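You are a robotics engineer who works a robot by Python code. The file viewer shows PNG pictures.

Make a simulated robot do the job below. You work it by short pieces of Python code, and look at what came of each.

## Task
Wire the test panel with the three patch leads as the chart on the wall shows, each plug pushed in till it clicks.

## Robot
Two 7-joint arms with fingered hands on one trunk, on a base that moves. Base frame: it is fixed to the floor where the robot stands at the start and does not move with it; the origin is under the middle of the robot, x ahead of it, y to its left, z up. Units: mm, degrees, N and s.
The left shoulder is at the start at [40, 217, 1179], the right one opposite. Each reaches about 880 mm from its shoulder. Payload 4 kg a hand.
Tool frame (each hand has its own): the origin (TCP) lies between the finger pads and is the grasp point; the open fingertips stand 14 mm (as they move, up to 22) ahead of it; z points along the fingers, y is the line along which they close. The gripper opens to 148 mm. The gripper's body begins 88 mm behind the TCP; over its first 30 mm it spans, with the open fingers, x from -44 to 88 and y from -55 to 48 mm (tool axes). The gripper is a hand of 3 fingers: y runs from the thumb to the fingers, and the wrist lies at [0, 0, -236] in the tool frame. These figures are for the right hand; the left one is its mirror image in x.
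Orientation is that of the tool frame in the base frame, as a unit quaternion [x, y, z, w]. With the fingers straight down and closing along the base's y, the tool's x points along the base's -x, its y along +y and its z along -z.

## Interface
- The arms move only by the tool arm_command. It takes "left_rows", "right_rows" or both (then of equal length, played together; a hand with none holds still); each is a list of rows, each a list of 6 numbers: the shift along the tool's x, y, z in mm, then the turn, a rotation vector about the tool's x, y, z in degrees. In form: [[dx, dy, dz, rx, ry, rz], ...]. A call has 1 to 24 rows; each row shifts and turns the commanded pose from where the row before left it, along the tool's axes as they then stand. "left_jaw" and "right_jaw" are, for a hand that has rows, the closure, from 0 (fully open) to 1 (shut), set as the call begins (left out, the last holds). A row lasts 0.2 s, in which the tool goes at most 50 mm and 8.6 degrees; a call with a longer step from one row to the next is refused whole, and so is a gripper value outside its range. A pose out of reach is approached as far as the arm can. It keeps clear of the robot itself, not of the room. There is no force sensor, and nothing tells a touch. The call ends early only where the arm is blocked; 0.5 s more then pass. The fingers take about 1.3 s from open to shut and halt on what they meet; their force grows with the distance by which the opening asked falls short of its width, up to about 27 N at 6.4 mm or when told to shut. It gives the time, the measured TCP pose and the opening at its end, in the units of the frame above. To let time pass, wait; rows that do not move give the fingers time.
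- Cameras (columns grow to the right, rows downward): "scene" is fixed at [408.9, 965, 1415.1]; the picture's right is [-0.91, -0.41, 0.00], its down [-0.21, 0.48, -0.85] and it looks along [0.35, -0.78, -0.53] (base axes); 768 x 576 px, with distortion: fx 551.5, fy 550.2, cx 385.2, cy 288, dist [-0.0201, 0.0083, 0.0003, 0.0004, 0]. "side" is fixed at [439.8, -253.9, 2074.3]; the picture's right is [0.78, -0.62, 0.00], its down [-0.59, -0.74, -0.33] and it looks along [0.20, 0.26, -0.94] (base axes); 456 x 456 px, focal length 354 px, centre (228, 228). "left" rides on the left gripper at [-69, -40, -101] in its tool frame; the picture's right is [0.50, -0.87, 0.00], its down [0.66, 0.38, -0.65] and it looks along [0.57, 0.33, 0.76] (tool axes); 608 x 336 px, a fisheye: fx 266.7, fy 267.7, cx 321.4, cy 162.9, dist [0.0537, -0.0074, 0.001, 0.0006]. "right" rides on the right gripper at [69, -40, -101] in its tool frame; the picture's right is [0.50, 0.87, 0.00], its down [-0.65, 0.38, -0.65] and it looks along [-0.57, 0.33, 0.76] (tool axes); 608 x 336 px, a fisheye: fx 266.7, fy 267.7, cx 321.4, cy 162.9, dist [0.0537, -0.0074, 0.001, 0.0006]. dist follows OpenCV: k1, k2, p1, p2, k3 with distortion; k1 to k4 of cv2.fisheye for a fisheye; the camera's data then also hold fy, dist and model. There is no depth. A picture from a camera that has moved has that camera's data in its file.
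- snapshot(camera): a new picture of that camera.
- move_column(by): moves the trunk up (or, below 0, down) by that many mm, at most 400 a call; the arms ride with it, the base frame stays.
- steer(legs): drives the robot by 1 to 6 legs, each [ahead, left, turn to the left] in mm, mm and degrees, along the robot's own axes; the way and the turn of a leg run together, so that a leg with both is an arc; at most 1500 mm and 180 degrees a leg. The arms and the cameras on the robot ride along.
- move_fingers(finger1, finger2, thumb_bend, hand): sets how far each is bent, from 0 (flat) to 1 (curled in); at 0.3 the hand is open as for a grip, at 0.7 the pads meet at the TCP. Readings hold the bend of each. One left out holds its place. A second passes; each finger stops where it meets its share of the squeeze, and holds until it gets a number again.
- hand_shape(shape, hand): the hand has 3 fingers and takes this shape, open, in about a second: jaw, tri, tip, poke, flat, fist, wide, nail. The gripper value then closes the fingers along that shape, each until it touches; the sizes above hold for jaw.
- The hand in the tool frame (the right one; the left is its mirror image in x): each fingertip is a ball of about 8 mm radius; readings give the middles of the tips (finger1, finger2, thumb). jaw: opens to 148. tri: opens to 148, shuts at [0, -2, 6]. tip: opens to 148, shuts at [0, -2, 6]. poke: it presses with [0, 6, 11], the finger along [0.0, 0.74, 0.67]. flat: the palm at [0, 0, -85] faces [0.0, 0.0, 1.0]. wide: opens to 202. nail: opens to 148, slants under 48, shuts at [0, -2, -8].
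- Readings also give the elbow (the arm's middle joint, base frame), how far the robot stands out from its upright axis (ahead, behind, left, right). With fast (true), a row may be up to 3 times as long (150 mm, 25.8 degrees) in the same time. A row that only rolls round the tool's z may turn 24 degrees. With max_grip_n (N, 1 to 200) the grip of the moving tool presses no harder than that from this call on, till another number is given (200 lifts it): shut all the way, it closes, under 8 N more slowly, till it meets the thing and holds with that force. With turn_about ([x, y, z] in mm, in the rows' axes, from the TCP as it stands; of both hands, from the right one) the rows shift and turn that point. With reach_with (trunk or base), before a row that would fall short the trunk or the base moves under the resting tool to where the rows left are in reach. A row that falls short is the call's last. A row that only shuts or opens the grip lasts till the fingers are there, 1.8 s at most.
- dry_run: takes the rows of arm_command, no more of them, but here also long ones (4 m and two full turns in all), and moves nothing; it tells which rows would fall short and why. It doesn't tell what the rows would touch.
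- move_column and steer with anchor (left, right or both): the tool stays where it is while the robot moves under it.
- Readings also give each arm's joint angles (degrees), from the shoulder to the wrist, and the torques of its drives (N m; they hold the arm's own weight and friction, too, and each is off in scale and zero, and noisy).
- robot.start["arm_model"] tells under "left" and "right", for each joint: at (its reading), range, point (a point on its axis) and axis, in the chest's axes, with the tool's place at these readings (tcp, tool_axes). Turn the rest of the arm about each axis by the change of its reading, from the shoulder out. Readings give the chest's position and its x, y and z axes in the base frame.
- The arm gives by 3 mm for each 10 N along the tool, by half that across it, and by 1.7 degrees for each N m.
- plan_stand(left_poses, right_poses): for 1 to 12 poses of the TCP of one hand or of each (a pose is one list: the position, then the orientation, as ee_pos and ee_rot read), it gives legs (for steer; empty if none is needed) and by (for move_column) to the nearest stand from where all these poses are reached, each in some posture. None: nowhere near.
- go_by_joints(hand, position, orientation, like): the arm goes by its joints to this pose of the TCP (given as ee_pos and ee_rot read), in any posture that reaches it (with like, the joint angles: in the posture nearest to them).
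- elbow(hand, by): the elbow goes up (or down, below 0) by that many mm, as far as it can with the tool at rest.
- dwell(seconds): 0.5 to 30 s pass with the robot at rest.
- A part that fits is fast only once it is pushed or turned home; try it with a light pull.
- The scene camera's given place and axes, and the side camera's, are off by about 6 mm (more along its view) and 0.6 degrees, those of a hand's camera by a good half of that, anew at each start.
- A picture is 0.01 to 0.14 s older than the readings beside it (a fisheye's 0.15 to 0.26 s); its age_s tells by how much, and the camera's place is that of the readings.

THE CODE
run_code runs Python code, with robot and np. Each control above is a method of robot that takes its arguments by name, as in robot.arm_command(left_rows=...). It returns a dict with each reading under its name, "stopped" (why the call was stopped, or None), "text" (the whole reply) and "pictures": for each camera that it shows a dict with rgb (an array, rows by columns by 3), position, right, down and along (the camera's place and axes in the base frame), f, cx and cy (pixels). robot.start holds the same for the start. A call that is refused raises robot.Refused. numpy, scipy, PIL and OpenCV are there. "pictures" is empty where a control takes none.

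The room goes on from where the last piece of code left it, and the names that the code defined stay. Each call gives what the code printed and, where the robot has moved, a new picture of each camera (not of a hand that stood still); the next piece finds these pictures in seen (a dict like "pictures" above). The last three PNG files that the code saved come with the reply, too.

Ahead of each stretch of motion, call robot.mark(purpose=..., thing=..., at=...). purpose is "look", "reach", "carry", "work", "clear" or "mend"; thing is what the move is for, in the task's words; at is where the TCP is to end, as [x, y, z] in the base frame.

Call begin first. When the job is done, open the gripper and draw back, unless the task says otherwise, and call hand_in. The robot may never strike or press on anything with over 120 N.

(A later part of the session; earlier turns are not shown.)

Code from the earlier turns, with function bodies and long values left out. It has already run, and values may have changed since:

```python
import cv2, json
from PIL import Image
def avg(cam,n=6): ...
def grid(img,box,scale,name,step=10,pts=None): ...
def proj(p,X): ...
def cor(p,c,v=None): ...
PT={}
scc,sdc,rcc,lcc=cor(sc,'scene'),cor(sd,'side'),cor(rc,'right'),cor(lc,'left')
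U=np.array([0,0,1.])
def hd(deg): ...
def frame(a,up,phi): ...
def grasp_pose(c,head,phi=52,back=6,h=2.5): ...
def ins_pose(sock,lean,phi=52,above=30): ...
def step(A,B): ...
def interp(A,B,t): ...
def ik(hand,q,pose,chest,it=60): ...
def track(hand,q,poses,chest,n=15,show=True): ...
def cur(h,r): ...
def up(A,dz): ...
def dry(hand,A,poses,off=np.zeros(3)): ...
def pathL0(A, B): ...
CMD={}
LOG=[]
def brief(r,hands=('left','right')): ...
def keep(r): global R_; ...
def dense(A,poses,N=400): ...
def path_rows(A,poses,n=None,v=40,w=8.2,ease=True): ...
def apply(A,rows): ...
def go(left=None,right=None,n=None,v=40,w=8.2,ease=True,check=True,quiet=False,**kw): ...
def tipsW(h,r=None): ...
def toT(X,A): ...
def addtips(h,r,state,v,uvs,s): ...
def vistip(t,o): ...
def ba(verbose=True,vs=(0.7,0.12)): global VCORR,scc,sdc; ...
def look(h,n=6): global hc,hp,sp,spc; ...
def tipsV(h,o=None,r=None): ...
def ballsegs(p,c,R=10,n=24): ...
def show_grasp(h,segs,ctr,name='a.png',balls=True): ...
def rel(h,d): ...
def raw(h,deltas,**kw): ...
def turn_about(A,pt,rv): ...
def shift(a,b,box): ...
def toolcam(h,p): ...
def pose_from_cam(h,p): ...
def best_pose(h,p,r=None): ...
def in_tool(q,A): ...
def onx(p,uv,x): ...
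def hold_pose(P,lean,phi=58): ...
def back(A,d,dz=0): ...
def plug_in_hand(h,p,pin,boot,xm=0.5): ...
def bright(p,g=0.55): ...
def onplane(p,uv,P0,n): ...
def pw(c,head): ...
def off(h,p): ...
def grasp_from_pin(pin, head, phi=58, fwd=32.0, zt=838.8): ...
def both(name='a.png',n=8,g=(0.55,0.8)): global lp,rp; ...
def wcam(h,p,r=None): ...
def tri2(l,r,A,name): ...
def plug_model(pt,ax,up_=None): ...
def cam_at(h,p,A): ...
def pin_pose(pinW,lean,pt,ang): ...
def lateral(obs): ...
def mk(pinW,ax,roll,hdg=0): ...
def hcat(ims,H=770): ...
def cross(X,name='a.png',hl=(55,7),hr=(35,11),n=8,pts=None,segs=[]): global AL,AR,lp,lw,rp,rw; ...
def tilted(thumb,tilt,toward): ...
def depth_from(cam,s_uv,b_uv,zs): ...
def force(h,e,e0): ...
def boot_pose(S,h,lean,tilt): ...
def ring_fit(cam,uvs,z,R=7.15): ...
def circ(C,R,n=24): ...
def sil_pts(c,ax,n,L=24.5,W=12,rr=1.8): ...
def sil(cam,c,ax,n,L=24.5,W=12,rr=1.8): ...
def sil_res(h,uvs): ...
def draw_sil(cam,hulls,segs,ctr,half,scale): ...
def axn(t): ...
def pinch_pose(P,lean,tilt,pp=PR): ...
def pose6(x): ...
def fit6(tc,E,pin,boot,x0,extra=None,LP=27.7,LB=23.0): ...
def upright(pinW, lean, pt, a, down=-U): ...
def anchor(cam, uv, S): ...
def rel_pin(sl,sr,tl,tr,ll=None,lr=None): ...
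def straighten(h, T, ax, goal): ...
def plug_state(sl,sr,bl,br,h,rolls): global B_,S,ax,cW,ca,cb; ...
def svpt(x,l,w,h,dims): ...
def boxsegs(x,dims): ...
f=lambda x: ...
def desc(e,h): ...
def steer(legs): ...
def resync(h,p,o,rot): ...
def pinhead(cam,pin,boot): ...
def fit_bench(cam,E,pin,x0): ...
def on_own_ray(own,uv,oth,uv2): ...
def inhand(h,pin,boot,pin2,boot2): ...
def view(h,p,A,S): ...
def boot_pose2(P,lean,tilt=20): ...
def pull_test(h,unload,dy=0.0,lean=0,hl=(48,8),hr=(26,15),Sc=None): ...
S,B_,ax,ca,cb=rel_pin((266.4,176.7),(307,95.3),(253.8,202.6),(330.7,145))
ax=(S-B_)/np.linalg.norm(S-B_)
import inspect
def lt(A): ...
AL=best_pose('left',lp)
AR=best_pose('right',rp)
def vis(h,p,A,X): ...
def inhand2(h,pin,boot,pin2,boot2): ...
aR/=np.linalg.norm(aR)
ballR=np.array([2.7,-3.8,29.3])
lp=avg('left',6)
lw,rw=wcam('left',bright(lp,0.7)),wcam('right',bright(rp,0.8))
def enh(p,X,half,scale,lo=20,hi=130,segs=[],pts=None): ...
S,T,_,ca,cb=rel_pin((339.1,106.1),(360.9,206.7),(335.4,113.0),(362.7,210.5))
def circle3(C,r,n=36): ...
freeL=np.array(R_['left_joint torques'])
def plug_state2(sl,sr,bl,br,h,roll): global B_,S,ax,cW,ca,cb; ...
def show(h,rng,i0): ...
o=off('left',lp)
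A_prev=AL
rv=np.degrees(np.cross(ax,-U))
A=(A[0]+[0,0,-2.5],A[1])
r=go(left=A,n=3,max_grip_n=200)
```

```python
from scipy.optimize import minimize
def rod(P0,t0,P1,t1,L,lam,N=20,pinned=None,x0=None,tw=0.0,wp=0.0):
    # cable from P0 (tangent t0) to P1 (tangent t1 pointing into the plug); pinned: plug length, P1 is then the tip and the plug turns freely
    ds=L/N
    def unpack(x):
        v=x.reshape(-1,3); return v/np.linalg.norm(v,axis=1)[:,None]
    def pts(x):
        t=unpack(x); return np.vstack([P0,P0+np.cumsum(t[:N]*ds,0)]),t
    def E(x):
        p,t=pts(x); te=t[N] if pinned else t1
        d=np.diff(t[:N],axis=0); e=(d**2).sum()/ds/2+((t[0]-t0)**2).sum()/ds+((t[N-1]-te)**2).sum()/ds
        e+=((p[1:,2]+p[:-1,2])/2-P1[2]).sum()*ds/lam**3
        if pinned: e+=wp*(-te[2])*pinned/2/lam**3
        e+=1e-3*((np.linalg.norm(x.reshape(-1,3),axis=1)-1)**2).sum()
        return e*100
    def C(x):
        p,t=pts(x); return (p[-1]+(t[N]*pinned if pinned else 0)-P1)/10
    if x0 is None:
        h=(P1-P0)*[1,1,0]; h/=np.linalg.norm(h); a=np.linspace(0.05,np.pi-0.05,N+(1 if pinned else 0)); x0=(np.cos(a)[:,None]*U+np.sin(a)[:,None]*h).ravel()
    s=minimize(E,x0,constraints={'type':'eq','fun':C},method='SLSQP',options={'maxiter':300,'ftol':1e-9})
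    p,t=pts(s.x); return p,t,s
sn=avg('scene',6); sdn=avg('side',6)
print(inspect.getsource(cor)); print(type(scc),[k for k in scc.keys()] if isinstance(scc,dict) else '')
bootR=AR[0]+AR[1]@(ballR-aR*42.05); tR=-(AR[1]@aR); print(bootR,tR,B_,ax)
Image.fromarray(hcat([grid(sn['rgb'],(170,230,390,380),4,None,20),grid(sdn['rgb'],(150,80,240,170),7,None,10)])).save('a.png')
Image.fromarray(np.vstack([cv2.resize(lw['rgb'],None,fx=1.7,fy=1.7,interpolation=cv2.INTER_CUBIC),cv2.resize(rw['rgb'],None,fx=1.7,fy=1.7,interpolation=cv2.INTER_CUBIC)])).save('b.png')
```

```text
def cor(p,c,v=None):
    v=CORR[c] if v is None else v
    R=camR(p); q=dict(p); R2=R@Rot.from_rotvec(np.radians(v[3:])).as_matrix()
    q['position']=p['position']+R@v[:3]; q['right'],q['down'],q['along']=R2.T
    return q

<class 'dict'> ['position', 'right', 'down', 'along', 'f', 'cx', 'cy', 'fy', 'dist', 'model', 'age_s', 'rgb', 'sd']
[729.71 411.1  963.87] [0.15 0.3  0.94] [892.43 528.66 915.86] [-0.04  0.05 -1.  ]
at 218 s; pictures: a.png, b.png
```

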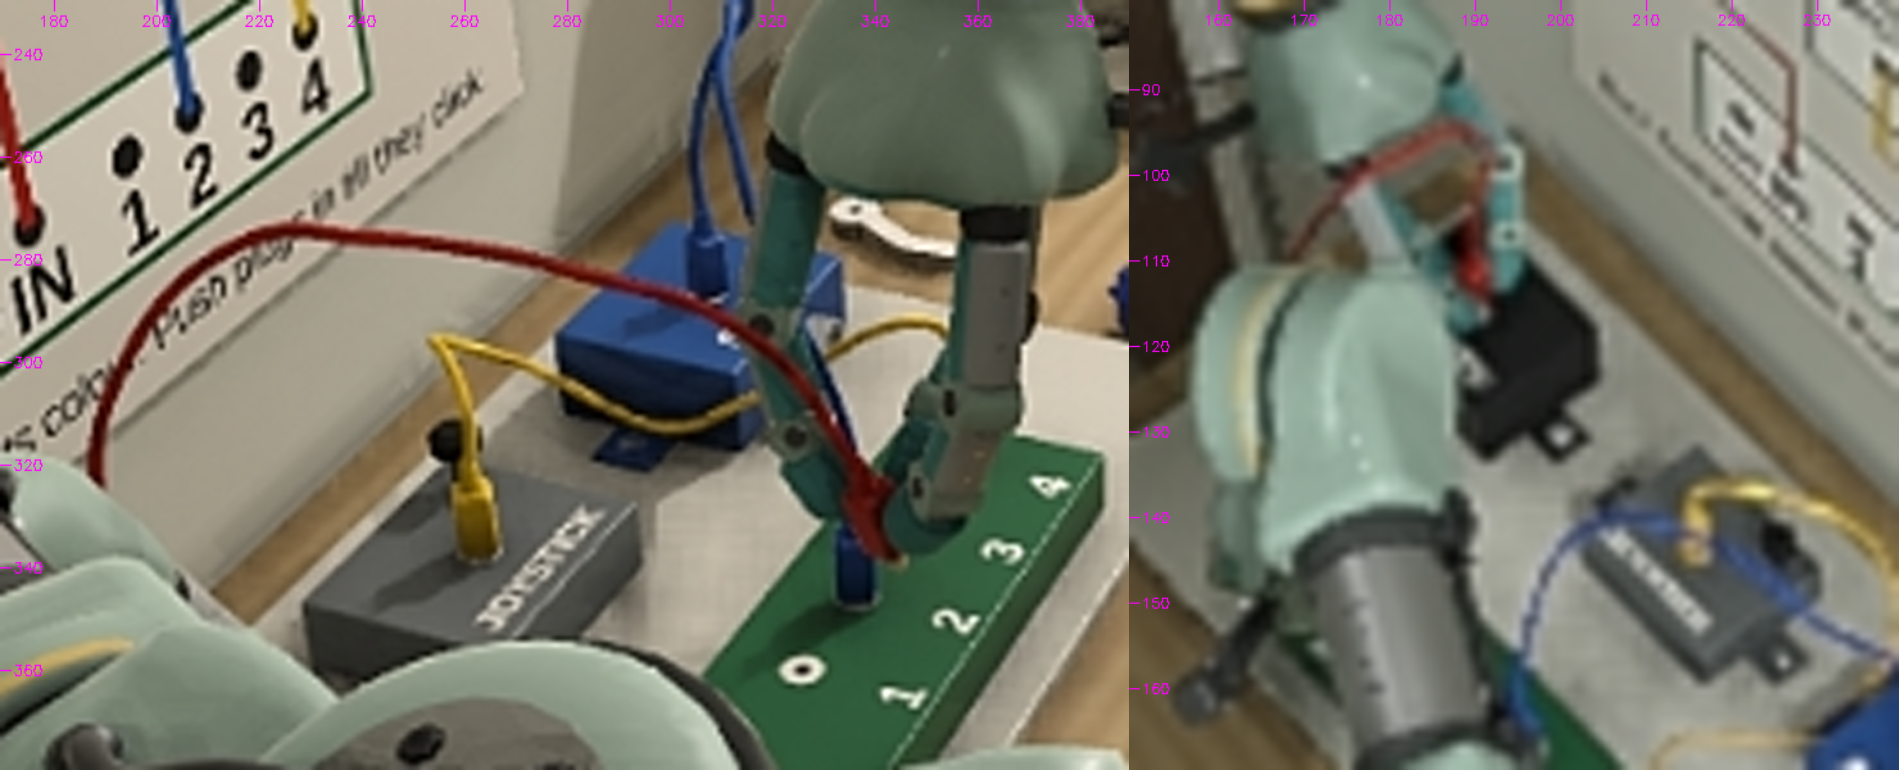

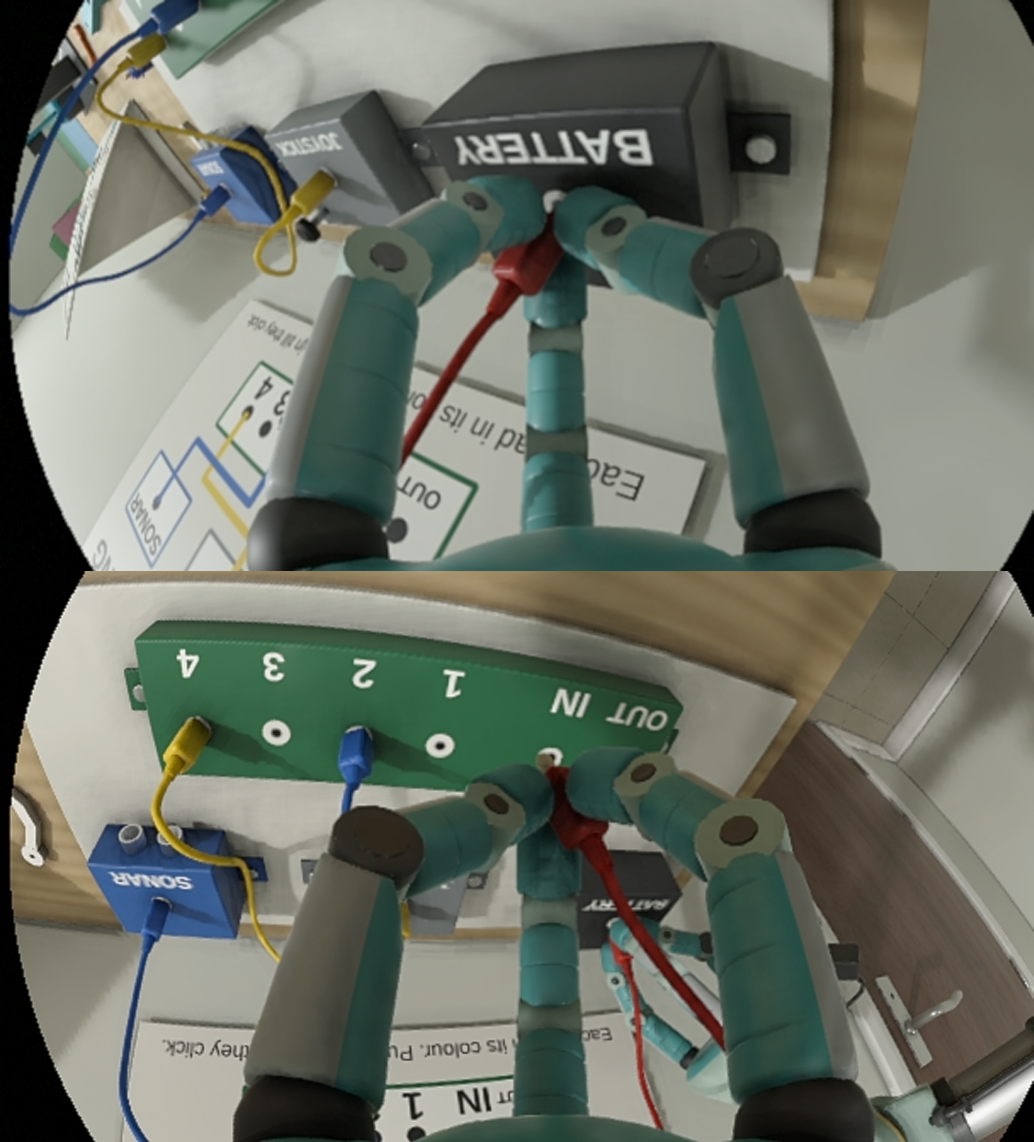

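```python
snc=cor(sn,'scene'); sdc2=cor(sdn,'side')
ptsS=np.array([(838,440),(800,380),(750,330),(690,298),(600,272),(500,252),(400,238),(300,230),(250,240),(190,280),(140,335),(105,410),(97,480)])/5.133+[169.5,229.5]
ptsD=(np.array([(1292,252),(1325,210),(1370,168),(1420,140),(1450,128),(1478,140),(1487,160),(1477,205),(1472,235)])-[1129,0])/8.556+[149.5,79.5]
def dist2(uv,P):
    out=[]
    for q in P:
        a,b=uv[:-1],uv[1:]; t=np.clip(((q-a)*(b-a)).sum(1)/((b-a)**2).sum(1),0,1); out.append(np.linalg.norm(a+t[:,None]*(b-a)-q,axis=1).min())
    return np.array(out)
res={}
for L in(330,345,360):
    for lam in(120,160,300):
        p,t,s=rod(bootR,tR,B_,ax,L,lam,N=14)
        e1=dist2(proj(snc,p),ptsS); e2=dist2(proj(sdc2,p),ptsD); res[L,lam]=p
        print(L,lam,'scene %.1f side %.1f'%(np.sqrt((e1**2).mean()),np.sqrt((e2**2).mean())),'top',p[p[:,2].argmax()].round())
p=res[345,160]
Image.fromarray(hcat([grid(sn['rgb'],(170,230,390,380),4,None,20,proj(snc,p)),grid(sdn['rgb'],(150,80,240,170),7,None,10,proj(sdc2,p))])).save('a.png')
```

```text
330 120 scene 8.3 side 3.6 top [ 806.  476. 1049.]
330 160 scene 8.3 side 3.8 top [ 807.  475. 1050.]
330 300 scene 8.3 side 3.8 top [ 807.  474. 1050.]
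345 120 scene 5.5 side 2.7 top [ 806.  477. 1058.]
345 160 scene 5.8 side 2.9 top [ 807.  476. 1058.]
345 300 scene 6.0 side 3.0 top [ 807.  475. 1059.]
360 120 scene 4.8 side 2.2 top [ 807.  479. 1066.]
360 160 scene 5.5 side 2.3 top [ 807.  477. 1066.]
360 300 scene 5.8 side 2.4 top [ 807.  476. 1067.]
at 218 s; pictures: a.png
```

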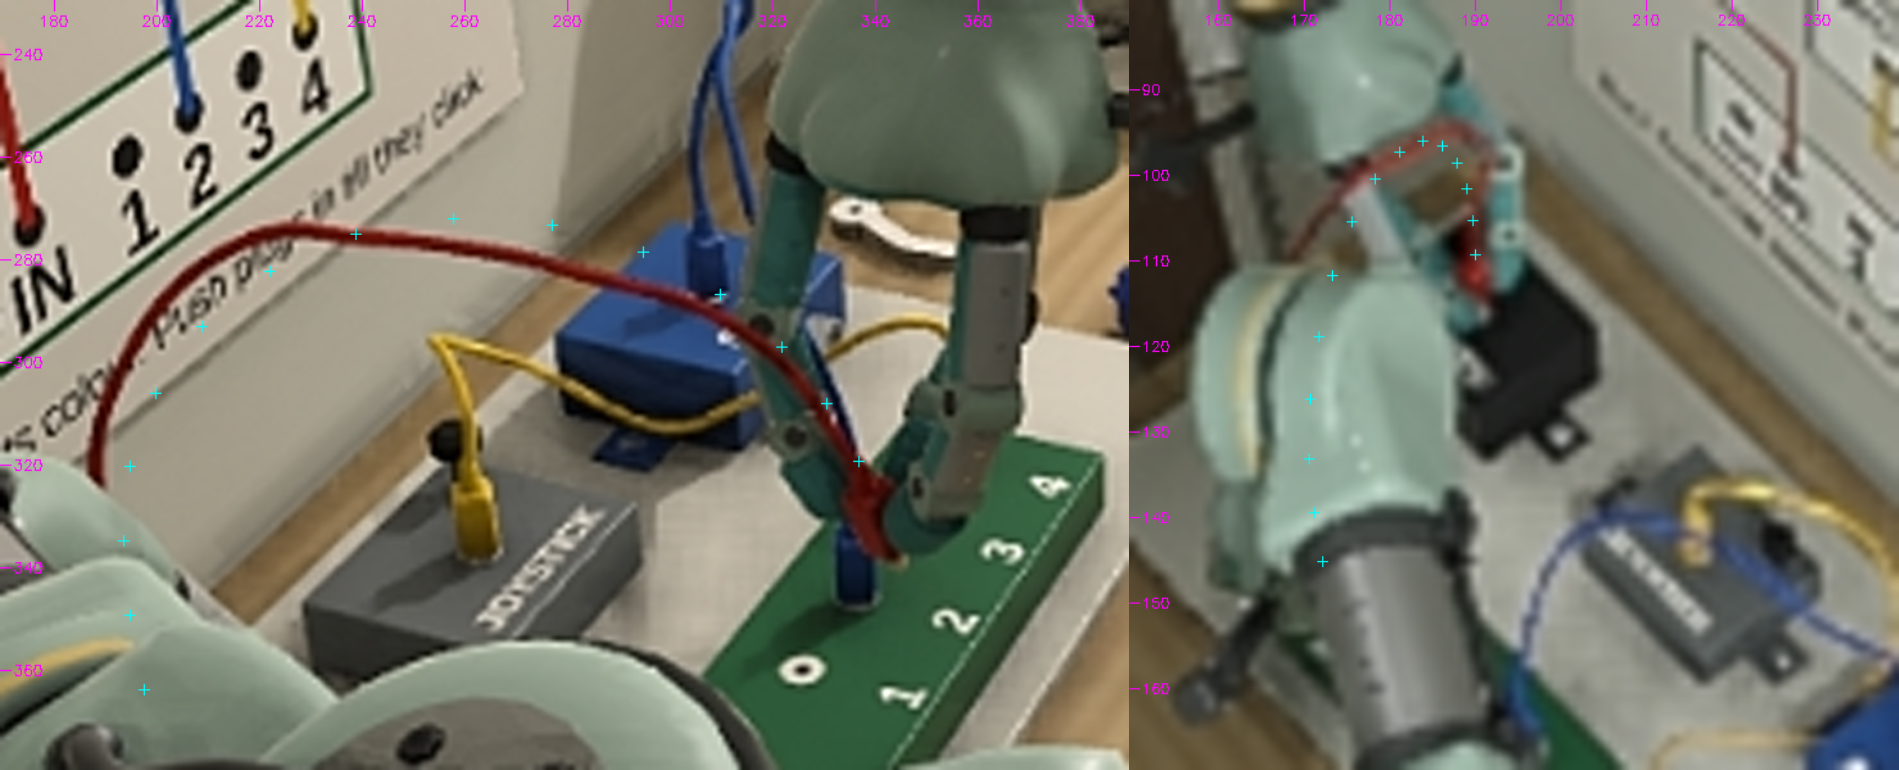

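```python
def cl(img,vs,u0,half=9):
    out=[]; u=u0
    for v in vs:
        a=int(round(u))-half; w=img[v,a:a+2*half+1].astype(float); red=np.clip(w[:,0]/(w[:,1]+12)-1.45,0,0.8)
        if red.sum()<0.3: continue
        u=a+(red*np.arange(len(red))).sum()/red.sum(); out.append((u,v))
    return np.array(out)
cLp=cl(lw['rgb'],range(192,256,3),285); cRp=cl(rw['rgb'],range(242,330,2),371,6)
X=[]
for q in cLp:
    best=min(((on_own_ray(ca,q,cb,np.array([np.interp(v,cRp[:,1],cRp[:,0]),v]))) for v in np.arange(238,329,0.25)),key=lambda z:z[1]); X.append(best[0])
X=np.array(X); nW=hd(106); sW=hd(16)
for x in X[::2]:
    d=x-S; s=-d@ax; lat=d+ax*s; print(d.round(1),'s %.0f n %.1f side(to finger2) %.1f'%(s,lat@nW,lat@sW))
# farther up: right camera + scene
uvS=np.array([np.interp(np.linspace(0,len(ptsS)-1,300),np.arange(len(ptsS)),ptsS[:,k]) for k in(0,1)]).T
for q in cRp[18::4]:
    x,e=min((on_own_ray(cb,q,snc,u) for u in uvS[170:]),key=lambda z:z[1]); d=x-S; s=-d@ax; lat=d+ax*s; print('  ',d.round(1),'s %.0f n %.1f side %.1f miss %.1f'%(s,lat@nW,lat@sW,e))
p,t,s=rod(bootR,tR,S-U*0,ax,355,160,N=14,pinned=44); print('pinned model lean',(-t[-1]).round(2))
```

```text
[ 0.3 -2.3 49.6] s 50 n 0.8 side(to finger2) -1.6
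[ 0.5 -2.9 53.1] s 53 n 0.3 side(to finger2) -1.7
[ 0.5 -3.2 56.6] s 57 n 0.3 side(to finger2) -1.8
[ 0.8 -3.5 59.9] s 60 n 0.1 side(to finger2) -1.7
[ 1.3 -3.9 63. ] s 63 n -0.2 side(to finger2) -1.4
[ 1.9 -4.3 66. ] s 66 n -0.6 side(to finger2) -1.0
[ 2.2 -4.7 69.2] s 69 n -0.8 side(to finger2) -1.0
[ 2.8 -5.1 72.2] s 72 n -1.2 side(to finger2) -0.6
[ 3.6 -5.7 75.2] s 75 n -1.9 side(to finger2) -0.1
[ 4.6 -6.5 78.1] s 78 n -2.7 side(to finger2) 0.7
[ 5.2 -6.9 81.2] s 82 n -3.1 side(to finger2) 1.0
   [ 7.7 -9.1 94.2] s 95 n -5.1 side 2.5 miss 11.8
   [ 10.4 -10.4 102.9] s 104 n -6.5 side 4.5 miss 2.9
   [ 10.4 -12.7 112.3] s 113 n -8.2 side 3.6 miss 0.1
   [  8.8 -15.  121.9] s 123 n -9.3 side 1.2 miss 0.2
   [  5.4 -17.5 131.7] s 133 n -10.2 side -3.1 miss 0.0
   [  0.1 -20.1 141.7] s 142 n -10.7 side -9.0 miss 0.3
   [ -5.3 -22.9 151.2] s 152 n -11.2 side -15.3 miss 0.1
pinned model lean [-0.12  0.32  0.94]
at 218 s; pictures: none, as the robot has not moved
```

```python
for L in(355,370,385):
    for lam in(62,70,80,95):
        p,t,s=rod(bootR,tR,B_,ax,L,lam,N=14)
        e1=dist2(proj(snc,p),ptsS); e2=dist2(proj(sdc2,p),ptsD); e3=dist2(proj(cb,p[7:]),cRp); e4=dist2(proj(ca,p[10:]),cLp); res[L,lam]=p
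        print(L,lam,'scene %.1f side %.1f right %.1f left %.1f'%tuple(np.sqrt((e**2).mean()) for e in(e1,e2,e3,e4)),'top',p[p[:,2].argmax()].round())
print(proj(snc,np.array([bootR,PT['in'],PT['out']])))
```

```text
355 62 scene 59.0 side 8.0 right 43.5 left 22.4 top [733. 431. 979.]
355 70 scene 57.7 side 6.2 right 41.1 left 10.4 top [729. 453. 985.]
355 80 scene 43.9 side 6.1 right 31.8 left 7.3 top [ 744.  516. 1016.]
355 95 scene 4.0 side 2.0 right 11.7 left 3.7 top [ 803.  485. 1061.]
370 62 scene 59.2 side 8.1 right 44.0 left 22.8 top [734. 433. 978.]
370 70 scene 58.2 side 6.4 right 41.4 left 18.1 top [731. 430. 982.]
370 80 scene 53.2 side 6.0 right 35.5 left 9.5 top [ 727.  475. 1001.]
370 95 scene 2.9 side 2.5 right 13.0 left 5.1 top [ 800.  492. 1067.]
385 62 scene 59.5 side 8.1 right 44.5 left 23.5 top [735. 435. 977.]
385 70 scene 58.6 side 6.4 right 41.7 left 19.7 top [732. 432. 981.]
385 80 scene 56.3 side 5.8 right 38.0 left 12.2 top [727. 454. 994.]
385 95 scene 3.3 side 4.3 right 16.2 left 6.7 top [ 792.  506. 1070.]
[[336.96 319.49]
 [308.94 382.43]
 [296.05 399.48]]
at 218 s; pictures: none, as the robot has not moved
```

```python
def rod2(P0,t0,d0,P1,t1,d1,L,lam,gj,N=14,x0=None):
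    ds=L/N
    def geo(x):
        v=x.reshape(-1,3); nr=np.sqrt((v*v).sum(1)); t=v/nr[:,None]; return t,nr
    def twist(t):
        T=np.vstack([t0,t,t1]); d=d0
        for a,b in zip(T[:-1],T[1:]): d=d-(a+b)*((d@b)/(1+a@b))
        return np.arctan2(np.cross(d,d1)@t1,d@d1)
    def E(x):
        t,nr=geo(x); z=P0[2]+(np.cumsum(t[:,2])-t[:,2]/2)*ds
        d=np.diff(t,axis=0); e=(d**2).sum()/ds/2+((t[0]-t0)**2).sum()/ds+((t[-1]-t1)**2).sum()/ds
        return 100*(e+(z-900).sum()*ds/lam**3+gj*twist(t)**2/2/L+1e-2*((nr-1)**2).sum())
    def C(x): return (P0+geo(x)[0].sum(0)*ds-P1)/10
    if x0 is None:
        h=(P1-P0)*[1,1,0]; h/=np.linalg.norm(h); a=np.linspace(0.05,np.pi-0.05,N); x0=(np.cos(a)[:,None]*U+np.sin(a)[:,None]*h).ravel()
    s=minimize(E,x0,constraints={'type':'eq','fun':C},method='SLSQP',options={'maxiter':200,'ftol':1e-10})
    t=geo(s.x)[0]; return np.vstack([P0,P0+np.cumsum(t*ds,0)]),s.fun/100,np.degrees(twist(t)),s.x
def perp(v,a): v=v-a*(v@a); return v/np.linalg.norm(v)
dR=perp(-AR[1][:,1],tR); dL=perp(hd(106),ax)
best=None
for L in(355,370):
    for lam in(100,120,160):
        for gj in(0.5,1.0):
            p,e,tw,x=rod2(bootR,tR,dR,B_,ax,dL,L,lam,gj)
            es=[np.sqrt((q**2).mean()) for q in(dist2(proj(snc,p),ptsS),dist2(proj(sdc2,p),ptsD),dist2(proj(cb,p[7:]),cRp),dist2(proj(ca,p[10:]),cLp))]
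            print(L,lam,gj,'tw %.0f'%tw,'scene %.1f side %.1f right %.1f left %.1f'%tuple(es))
```

```text
355 100 0.5 tw -118 scene 4.5 side 2.2 right 12.3 left 3.5
355 100 1.0 tw -117 scene 5.1 side 2.4 right 14.0 left 3.4
355 120 0.5 tw -118 scene 5.0 side 2.4 right 11.0 left 2.8
355 120 1.0 tw -117 scene 5.3 side 2.5 right 12.5 left 2.8
355 160 0.5 tw -117 scene 5.5 side 2.5 right 10.6 left 2.4
355 160 1.0 tw -116 scene 5.7 side 2.6 right 12.0 left 2.4
370 100 0.5 tw -118 scene 4.2 side 2.3 right 12.9 left 4.7
370 100 1.0 tw -116 scene 4.5 side 2.6 right 15.1 left 4.6
370 120 0.5 tw -118 scene 5.9 side 2.2 right 11.1 left 3.7
370 120 1.0 tw -116 scene 6.0 side 2.4 right 12.8 left 3.8
370 160 0.5 tw -118 scene 6.7 side 2.3 right 10.5 left 3.2
370 160 1.0 tw -116 scene 6.7 side 2.4 right 12.1 left 3.2
at 218 s; pictures: none, as the robot has not moved
```

```python
for h,ii,i0 in(('left',(39,40,41,42),39),('right',(58,59,60),58),('left',(87,88,89),87),('right',(99,100,101),99)): show(h,ii,i0)
def moment(P0,t0,d0,L,lam,gj,ax0=-U):
    out=[]; x=None
    for d in(hd(106),hd(16)):
        es=[]
        for sg in(1,-1):
            a=ax0-d*0.04*sg; a=a/np.linalg.norm(a); p,e,tw,x=rod2(P0,t0,d0,S-a*43.5,a,perp(hd(106),a),L,lam,gj,x0=x); es.append(e)
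        out.append(-(es[0]-es[1])/0.08*1000)
    return np.round(out,1)
for L,lam,gj in((360,100,0.0),(360,100,0.7),(360,160,0.7)): print(L,lam,gj,'moment toward (thumb, finger2)',moment(bootR,tR,dR,L,lam,gj))
p,e,tw,x=rod2(bootR,tR,dR,B_,ax,dL,360,110,0.3)
for x_ in p[::-1][:6]:
    d=x_-S; s=-d@ax; lat=d+ax*s; print('s %.0f n %.1f side %.1f'%(s,lat@nW,lat@sW))
```

```text
39 75.8 [891.1, 375.0, 878.5] lean 132 tilt 20 bend [0.63, 0.63, 0.63] [[-18.2, 11.2, 4.8], [18.3, 10.1, 6.0], [0.9, -19.9, 5.1]] F [-0. -0. -0.]
40 76.8 [892.8, 374.9, 878.4] lean 132 tilt 20 bend [0.66, 0.66, 0.63] [[-12.0, 5.7, 9.6], [11.8, 4.3, 9.0], [0.1, -19.6, 6.4]] F [ 1.8 -1.4  2.4]
41 77.5 [890.9, 374.6, 881.3] lean 132 tilt 20 bend [0.66, 0.66, 0.63] [[-12.0, 5.7, 9.6], [11.8, 4.3, 9.0], [0.1, -19.6, 6.4]] F [ 3.2 -3.  -4.8]
42 78.0 [892.1, 375.7, 882.5] lean 132 tilt 20 bend [0.65, 0.66, 0.63] [[-12.6, 5.0, 9.6], [11.8, 4.3, 9.0], [0.1, -19.6, 6.4]] F [ 2.9 -3.  -7.9]
58 107.6 [772.6, 248.3, 875.9] lean -122 tilt 20 bend [0.63, 0.63, 0.63] [[17.8, 10.0, 6.3], [-18.0, 10.2, 5.8], [0.0, -20.7, 6.5]] F [-0. -0. -0.]
59 108.5 [772.3, 250.9, 877.6] lean -122 tilt 20 bend [0.65, 0.67, 0.63] [[12.9, 4.9, 10.6], [-10.4, 4.0, 7.7], [0.0, -20.7, 6.5]] F [0.9 2.5 2.4]
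60 109.4 [772.6, 249.0, 880.6] lean -122 tilt 20 bend [0.65, 0.67, 0.63] [[13.2, 6.2, 10.4], [-10.4, 4.0, 7.7], [0.0, -20.7, 6.5]] F [ 1.6  3.1 -6.1]
87 164.4 [771.2, 345.0, 877.2] lean 114 tilt 20 bend [0.63, 0.63, 0.63] [[-18.2, 10.2, 5.6], [18.7, 10.0, 6.3], [0.5, -21.6, 5.6]] F [-0. -0. -0.]
88 165.4 [770.2, 345.0, 878.8] lean 114 tilt 20 bend [0.66, 0.66, 0.63] [[-11.7, 5.3, 9.4], [11.9, 4.4, 8.3], [0.5, -21.6, 5.6]] F [ 1.1 -2.2  3.2]
89 166.1 [770.0, 345.2, 881.4] lean 114 tilt 20 bend [0.66, 0.66, 0.63] [[-11.7, 5.3, 9.4], [11.6, 3.8, 9.0], [0.5, -21.6, 5.6]] F [ 1.9 -3.  -5.4]
99 180.1 [897.7, 201.0, 887.4] lean -118 tilt 22 bend [0.63, 0.63, 0.63] [[18.0, 10.1, 5.5], [-17.9, 9.9, 5.6], [-0.1, -19.9, 6.2]] F [-0. -0. -0.]
100 181.3 [898.9, 203.2, 889.2] lean -118 tilt 22 bend [0.66, 0.66, 0.63] [[11.4, 5.2, 8.5], [-11.5, 5.1, 9.6], [-0.1, -19.9, 6.2]] F [2.7 2.4 2.3]
101 182.2 [899.3, 202.6, 888.9] lean -118 tilt 22 bend [0.66, 0.67, 0.63] [[11.4, 5.2, 8.5], [-11.2, 5.1, 9.5], [-0.1, -19.9, 6.2]] F [ 3.7  2.5 -5.4]
360 100 0.0 moment toward (thumb, finger2) [4.9 5.7]
360 100 0.7 moment toward (thumb, finger2) [8.1 3.8]
360 160 0.7 moment toward (thumb, finger2) [5.5 1.8]
s 43 n 0.0 side -0.0
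s 69 n 0.8 side -0.0
s 95 n 2.4 side -1.9
s 120 n 3.9 side -7.3
s 144 n 4.3 side -17.3
s 164 n 3.1 side -32.6
at 218 s; pictures: none, as the robot has not moved
```

```python
A_prev=AL
r=keep(robot.move_fingers(finger1=0.72,finger2=0.72,hand='left')); brief(r,['left'])
print('F',force('left',r,freeL))
cross(S+U*6,hl=(24,16),hr=(20,19),n=10)
print(AL[0]-A_prev[0],off('left',lp),proj(lw,S),proj(rw,S))
Image.fromarray(hcat([enh(lw,S+U*26,50,8,15,160),enh(rw,S+U*24,28,14,20,200)])).save('a.png')
```

```text
t 219.0 stopped None base [199.8, 463.9, 0.9] chest [206.0, 462.9, 1174.7]
left [886.4, 540.8, 894.7] off cmd (base) [0.3 2.4 3.6] rot [ 0.4 -0.3  0. ] w 1.4 bend [0.68, 0.67, 0.7] tips [[-11.5, 4.0, 7.5], [11.2, 6.1, 7.0], [0.4, -8.1, 6.2]]
   q [78.7, 12.9, -73.4, 39.9, -110.2, 87.7, 101.0] elbow [595.5, 740.8, 1114.1] tau [21.86, 0.2, 3.75, 1.97, 0.25, 0.19, 0.0]
F [ 1.1  -0.14  2.08]
[ 0.22  0.2  -0.42] [0.57 1.76 2.91] [[329.85 121.28]] [[360.62 206.92]]
at 219 s; pictures: scene, side, a.png
```

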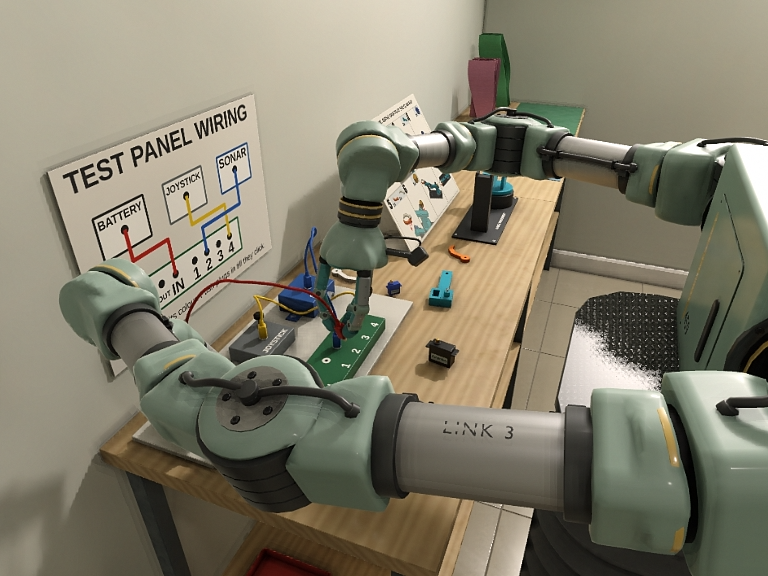

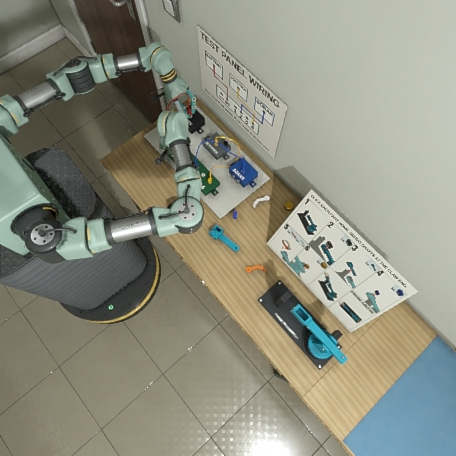

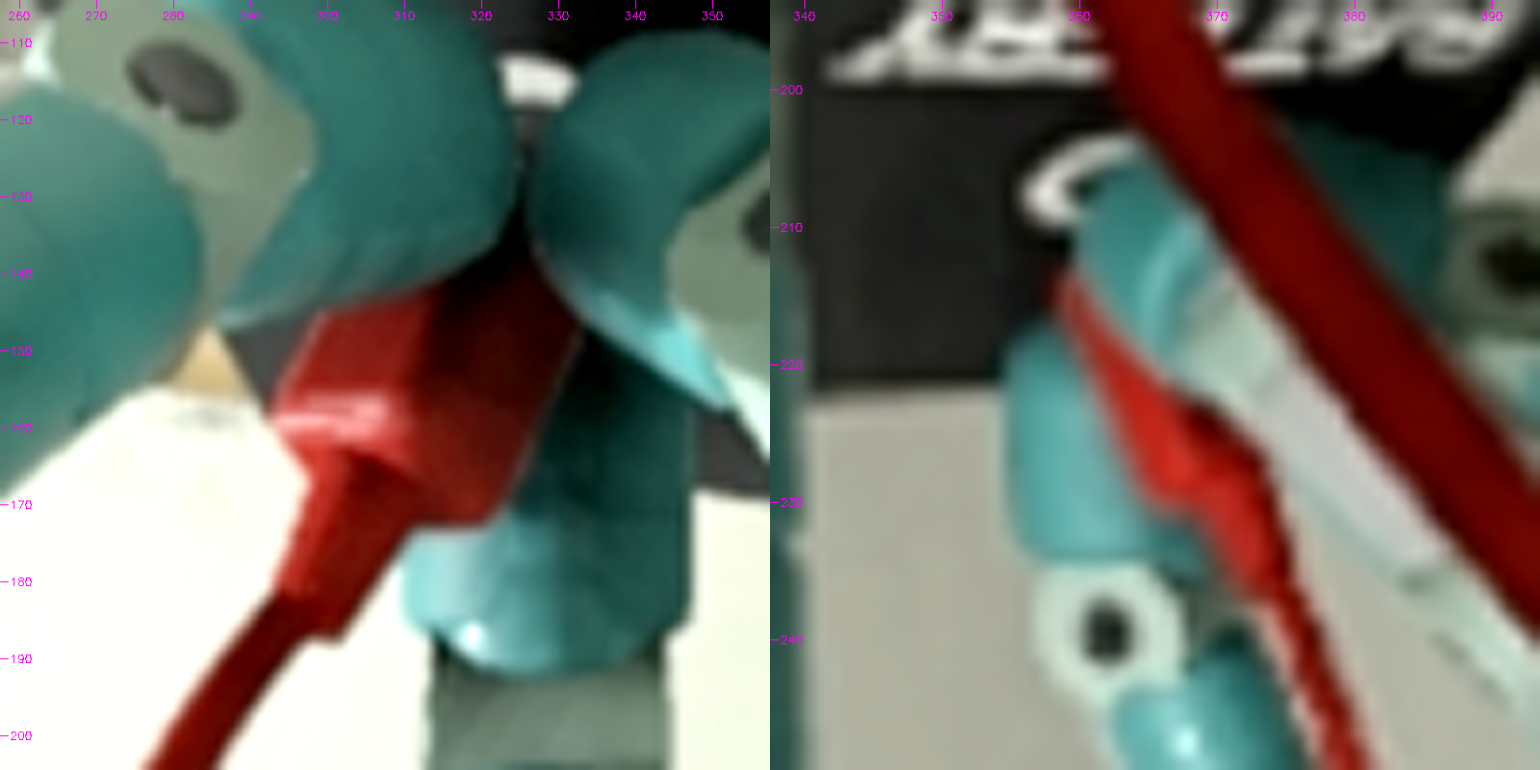

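```python
plug_state2((330.3,121.8),(360.8,206.8),(297.5,184.2),(373.5,235.7),'left',106)
```

```text
socket [890.7 531.2 872.4] [[0.1, -0.4], [-0.0, 0.2]] tip-socket [-0.24  2.95 43.51] [[0.07, -0.24], [0.0, 0.09]]
depth 1.7 axis [ 0.01 -0.07 -1.  ] slant 3.9
106 f1 s 3.6 n 1.8 side -13.6 height 17.0
106 f2 s 2.7 n -0.3 side 9.1 height 17.8
106 th s 7.6 n 13.1 side -1.5 height 12.1
at 219 s; pictures: a.png
```

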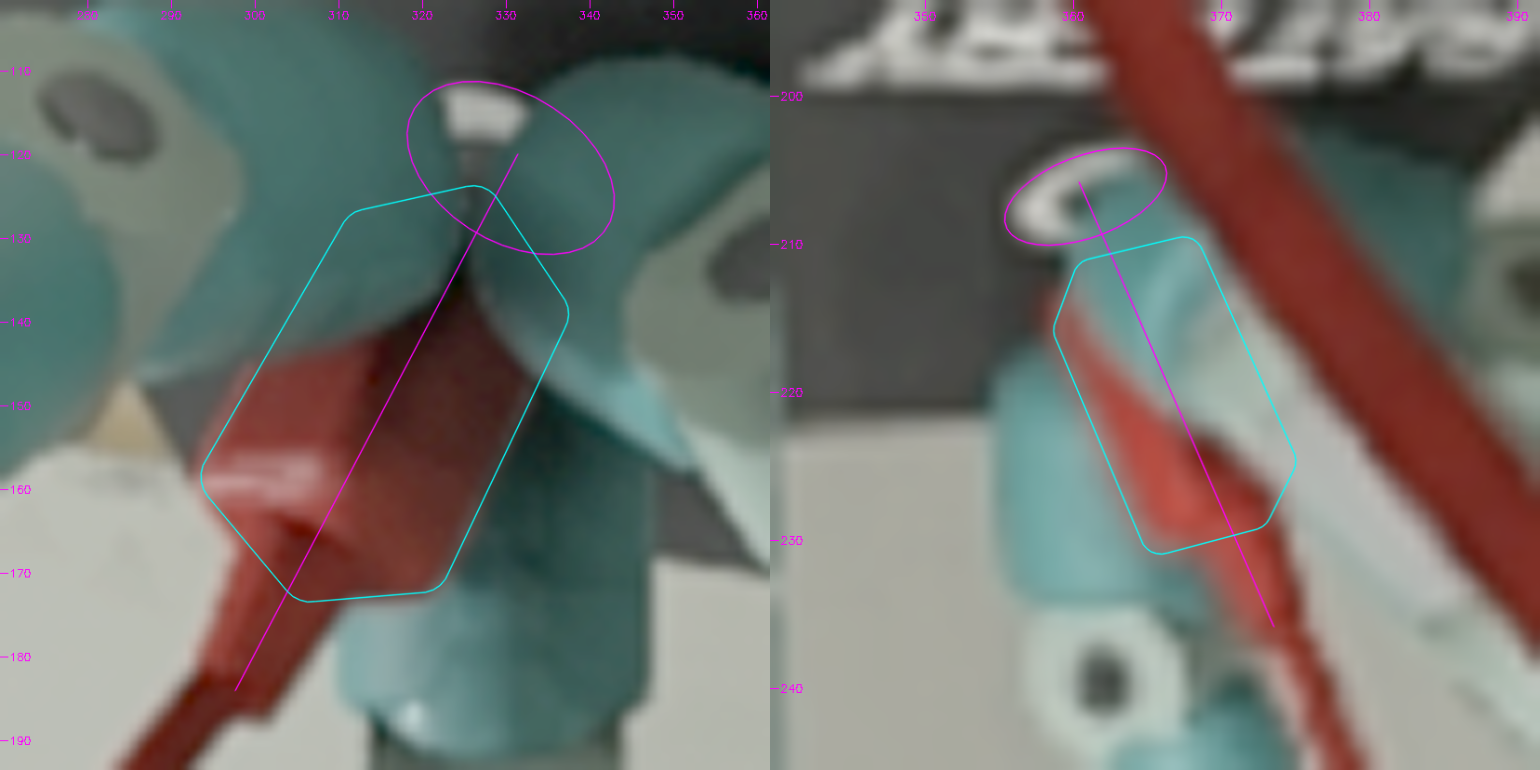

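```python
A_prev=AL
r=raw('left',[(0,-0.8,-2),(0,-0.2,-2)])
print('F',force('left',r,freeL))
cross(S+U*6,hl=(24,16),hr=(20,19),n=10)
print(AL[0]-A_prev[0],off('left',lp),proj(lw,S),proj(rw,S))
Image.fromarray(hcat([enh(lw,S+U*26,50,8,15,160),enh(rw,S+U*24,28,14,20,200)])).save('a.png')
```

```text
t 220.0 stopped None base [199.8, 463.9, 0.9] chest [205.5, 462.9, 1174.8]
left [885.2, 538.9, 891.4] off cmd (base) [-0.9  1.5  4.3] rot [ 0.3 -0.2 -0.1] w 2.0 bend [0.68, 0.67, 0.69] tips [[-11.5, 4.0, 7.5], [11.2, 6.1, 7.0], [0.1, -8.4, 5.8]]
   q [78.5, 12.7, -73.4, 39.7, -110.1, 87.4, 100.9] elbow [592.7, 740.0, 1111.7] tau [19.04, -0.44, 2.82, 1.79, -0.08, 0.22, 0.02]
F [0.69 0.89 6.56]
[-0.82 -0.87 -1.75] [-0.25  1.89  5.16] [[330.96 124.7 ]] [[361.07 206.86]]
at 220 s; pictures: scene, side, a.png
```

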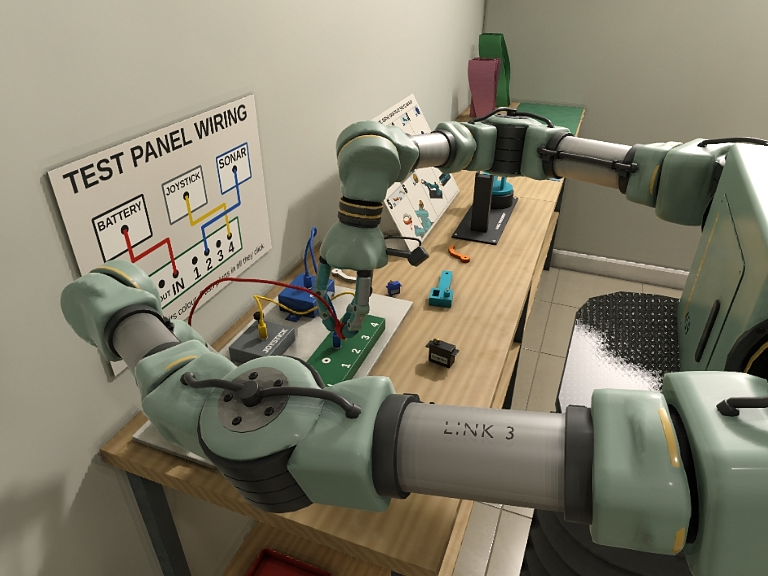

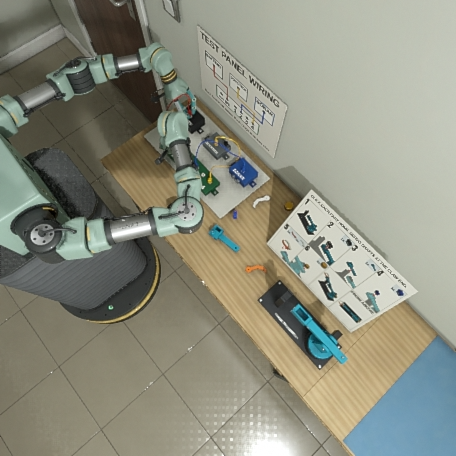

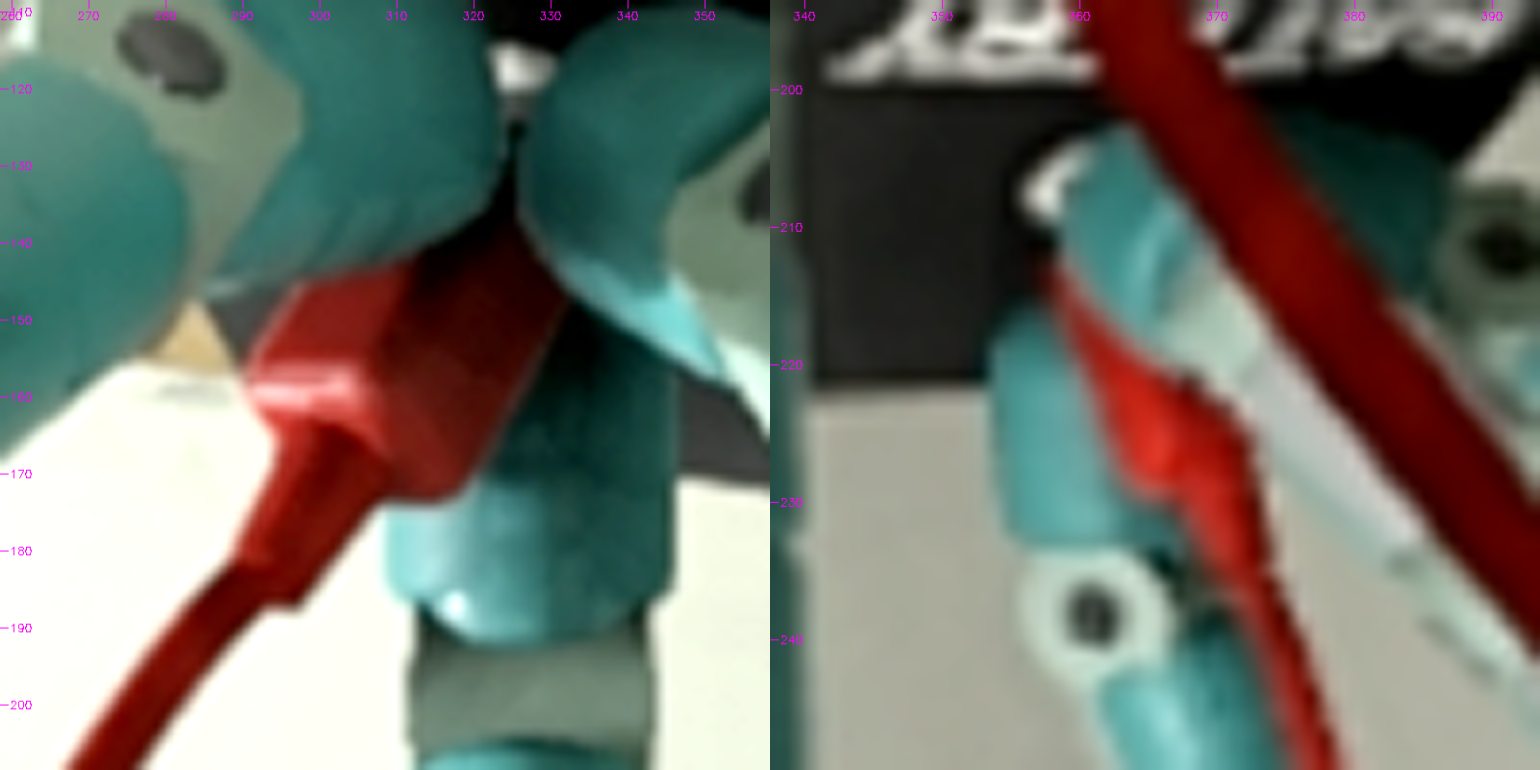

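```python
plug_state2((330.8,124.6),(360.9,206.7),(293.4,184.2),(371.1,234.8),'left',106)
```

```text
socket [890.8 531.  872.2] [[0.0, -0.1], [-0.0, 0.1]] tip-socket [-0.28 -0.32 42.19] [[0.05, -0.18], [0.0, 0.07]]
depth 3.1 axis [ 0.01  0.01 -1.  ] slant 0.6
106 f1 s 3.5 n 2.5 side -14.1 height 15.6
106 f2 s 2.9 n 0.5 side 8.6 height 16.4
106 th s 8.4 n 14.0 side -2.5 height 10.9
at 220 s; pictures: a.png
```

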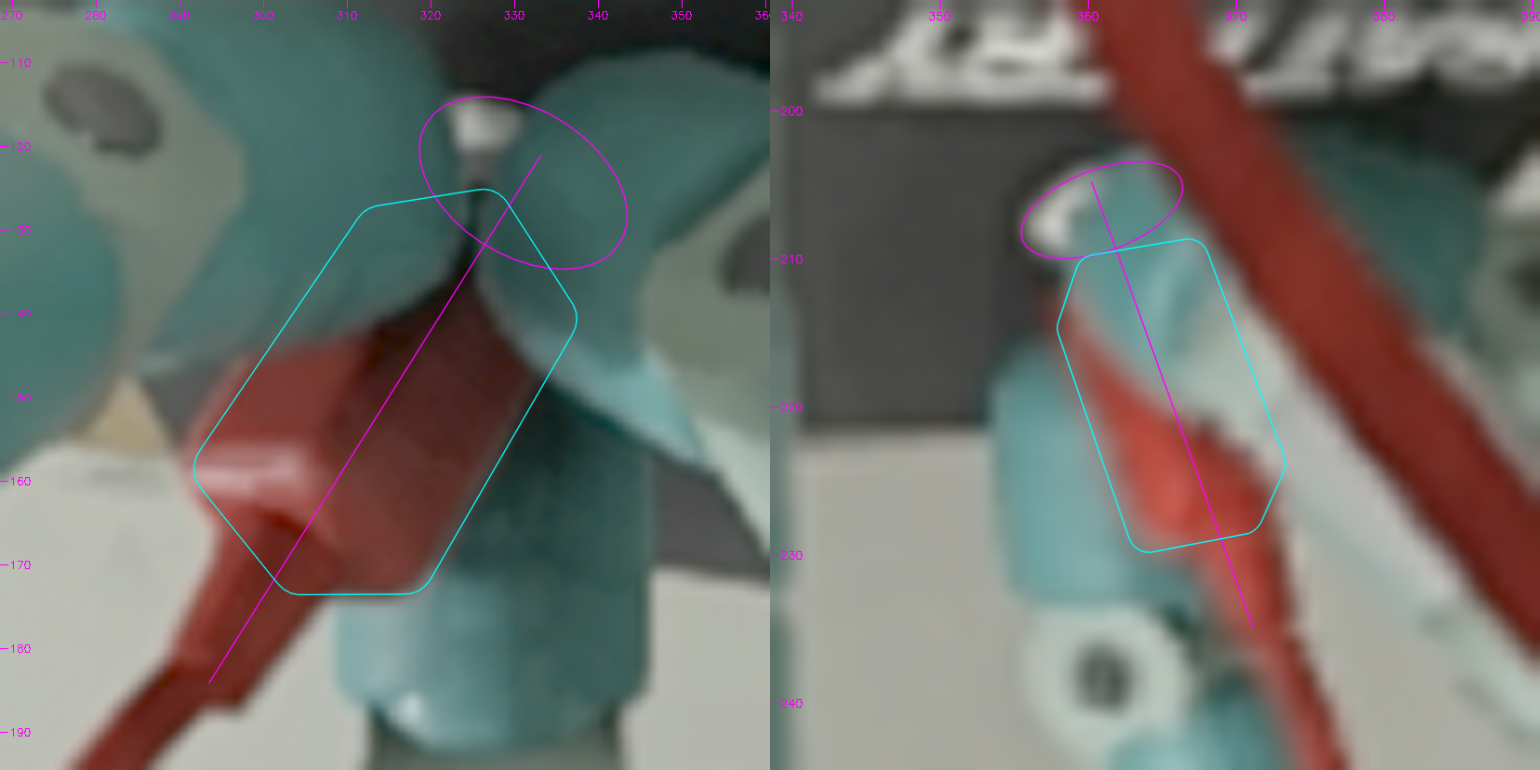

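```python
A_prev=AL
pin_pt=CMD['left'][0]+CMD['left'][1]@np.array([0,5,7.3])
A=turn_about(CMD['left'],pin_pt,np.cross(hd(106),U)*8); print(lt(CMD['left']),lt(A))
A=(A[0]+[0,0,-5],A[1])
r=go(left=A,n=4)
print('F',force('left',r,freeL))
cross(S+U*6,hl=(24,16),hr=(20,19),n=10)
print(AL[0]+AL[1]@[0,5,7.3]-A_prev[0]-A_prev[1]@[0,5,7.3],off('left',lp),proj(lw,S),proj(rw,S))
Image.fromarray(hcat([enh(lw,S+U*26,50,8,15,160),enh(rw,S+U*24,28,14,20,200)])).save('a.png')
```

```text
lean 105 tilt 29 lean 105 tilt 21
rows 4
t 221.5 stopped None base [199.8, 463.9, 0.9] chest [204.8, 462.2, 1174.5]
left [886.1, 538.6, 891.1] off cmd (base) [-0.2  1.8  7.9] rot [ 0.5 -0.2 -0.1] w 0.8 bend [0.67, 0.67, 0.71] tips [[-11.8, 5.3, 6.1], [11.2, 6.1, 7.0], [0.0, -5.7, 7.0]]
   q [81.9, 6.9, -78.7, 31.2, -113.1, 92.1, 98.7] elbow [601.3, 702.5, 1134.7] tau [16.85, -2.21, 1.54, 0.83, -0.11, -0.19, -0.04]
F [-1.51  2.33 11.85]
[ 0.63  0.23 -2.28] [0.38 2.1  7.88] [[325.53 127.09]] [[359.57 205.47]]
at 221 s; pictures: scene, left, side, a.png
```

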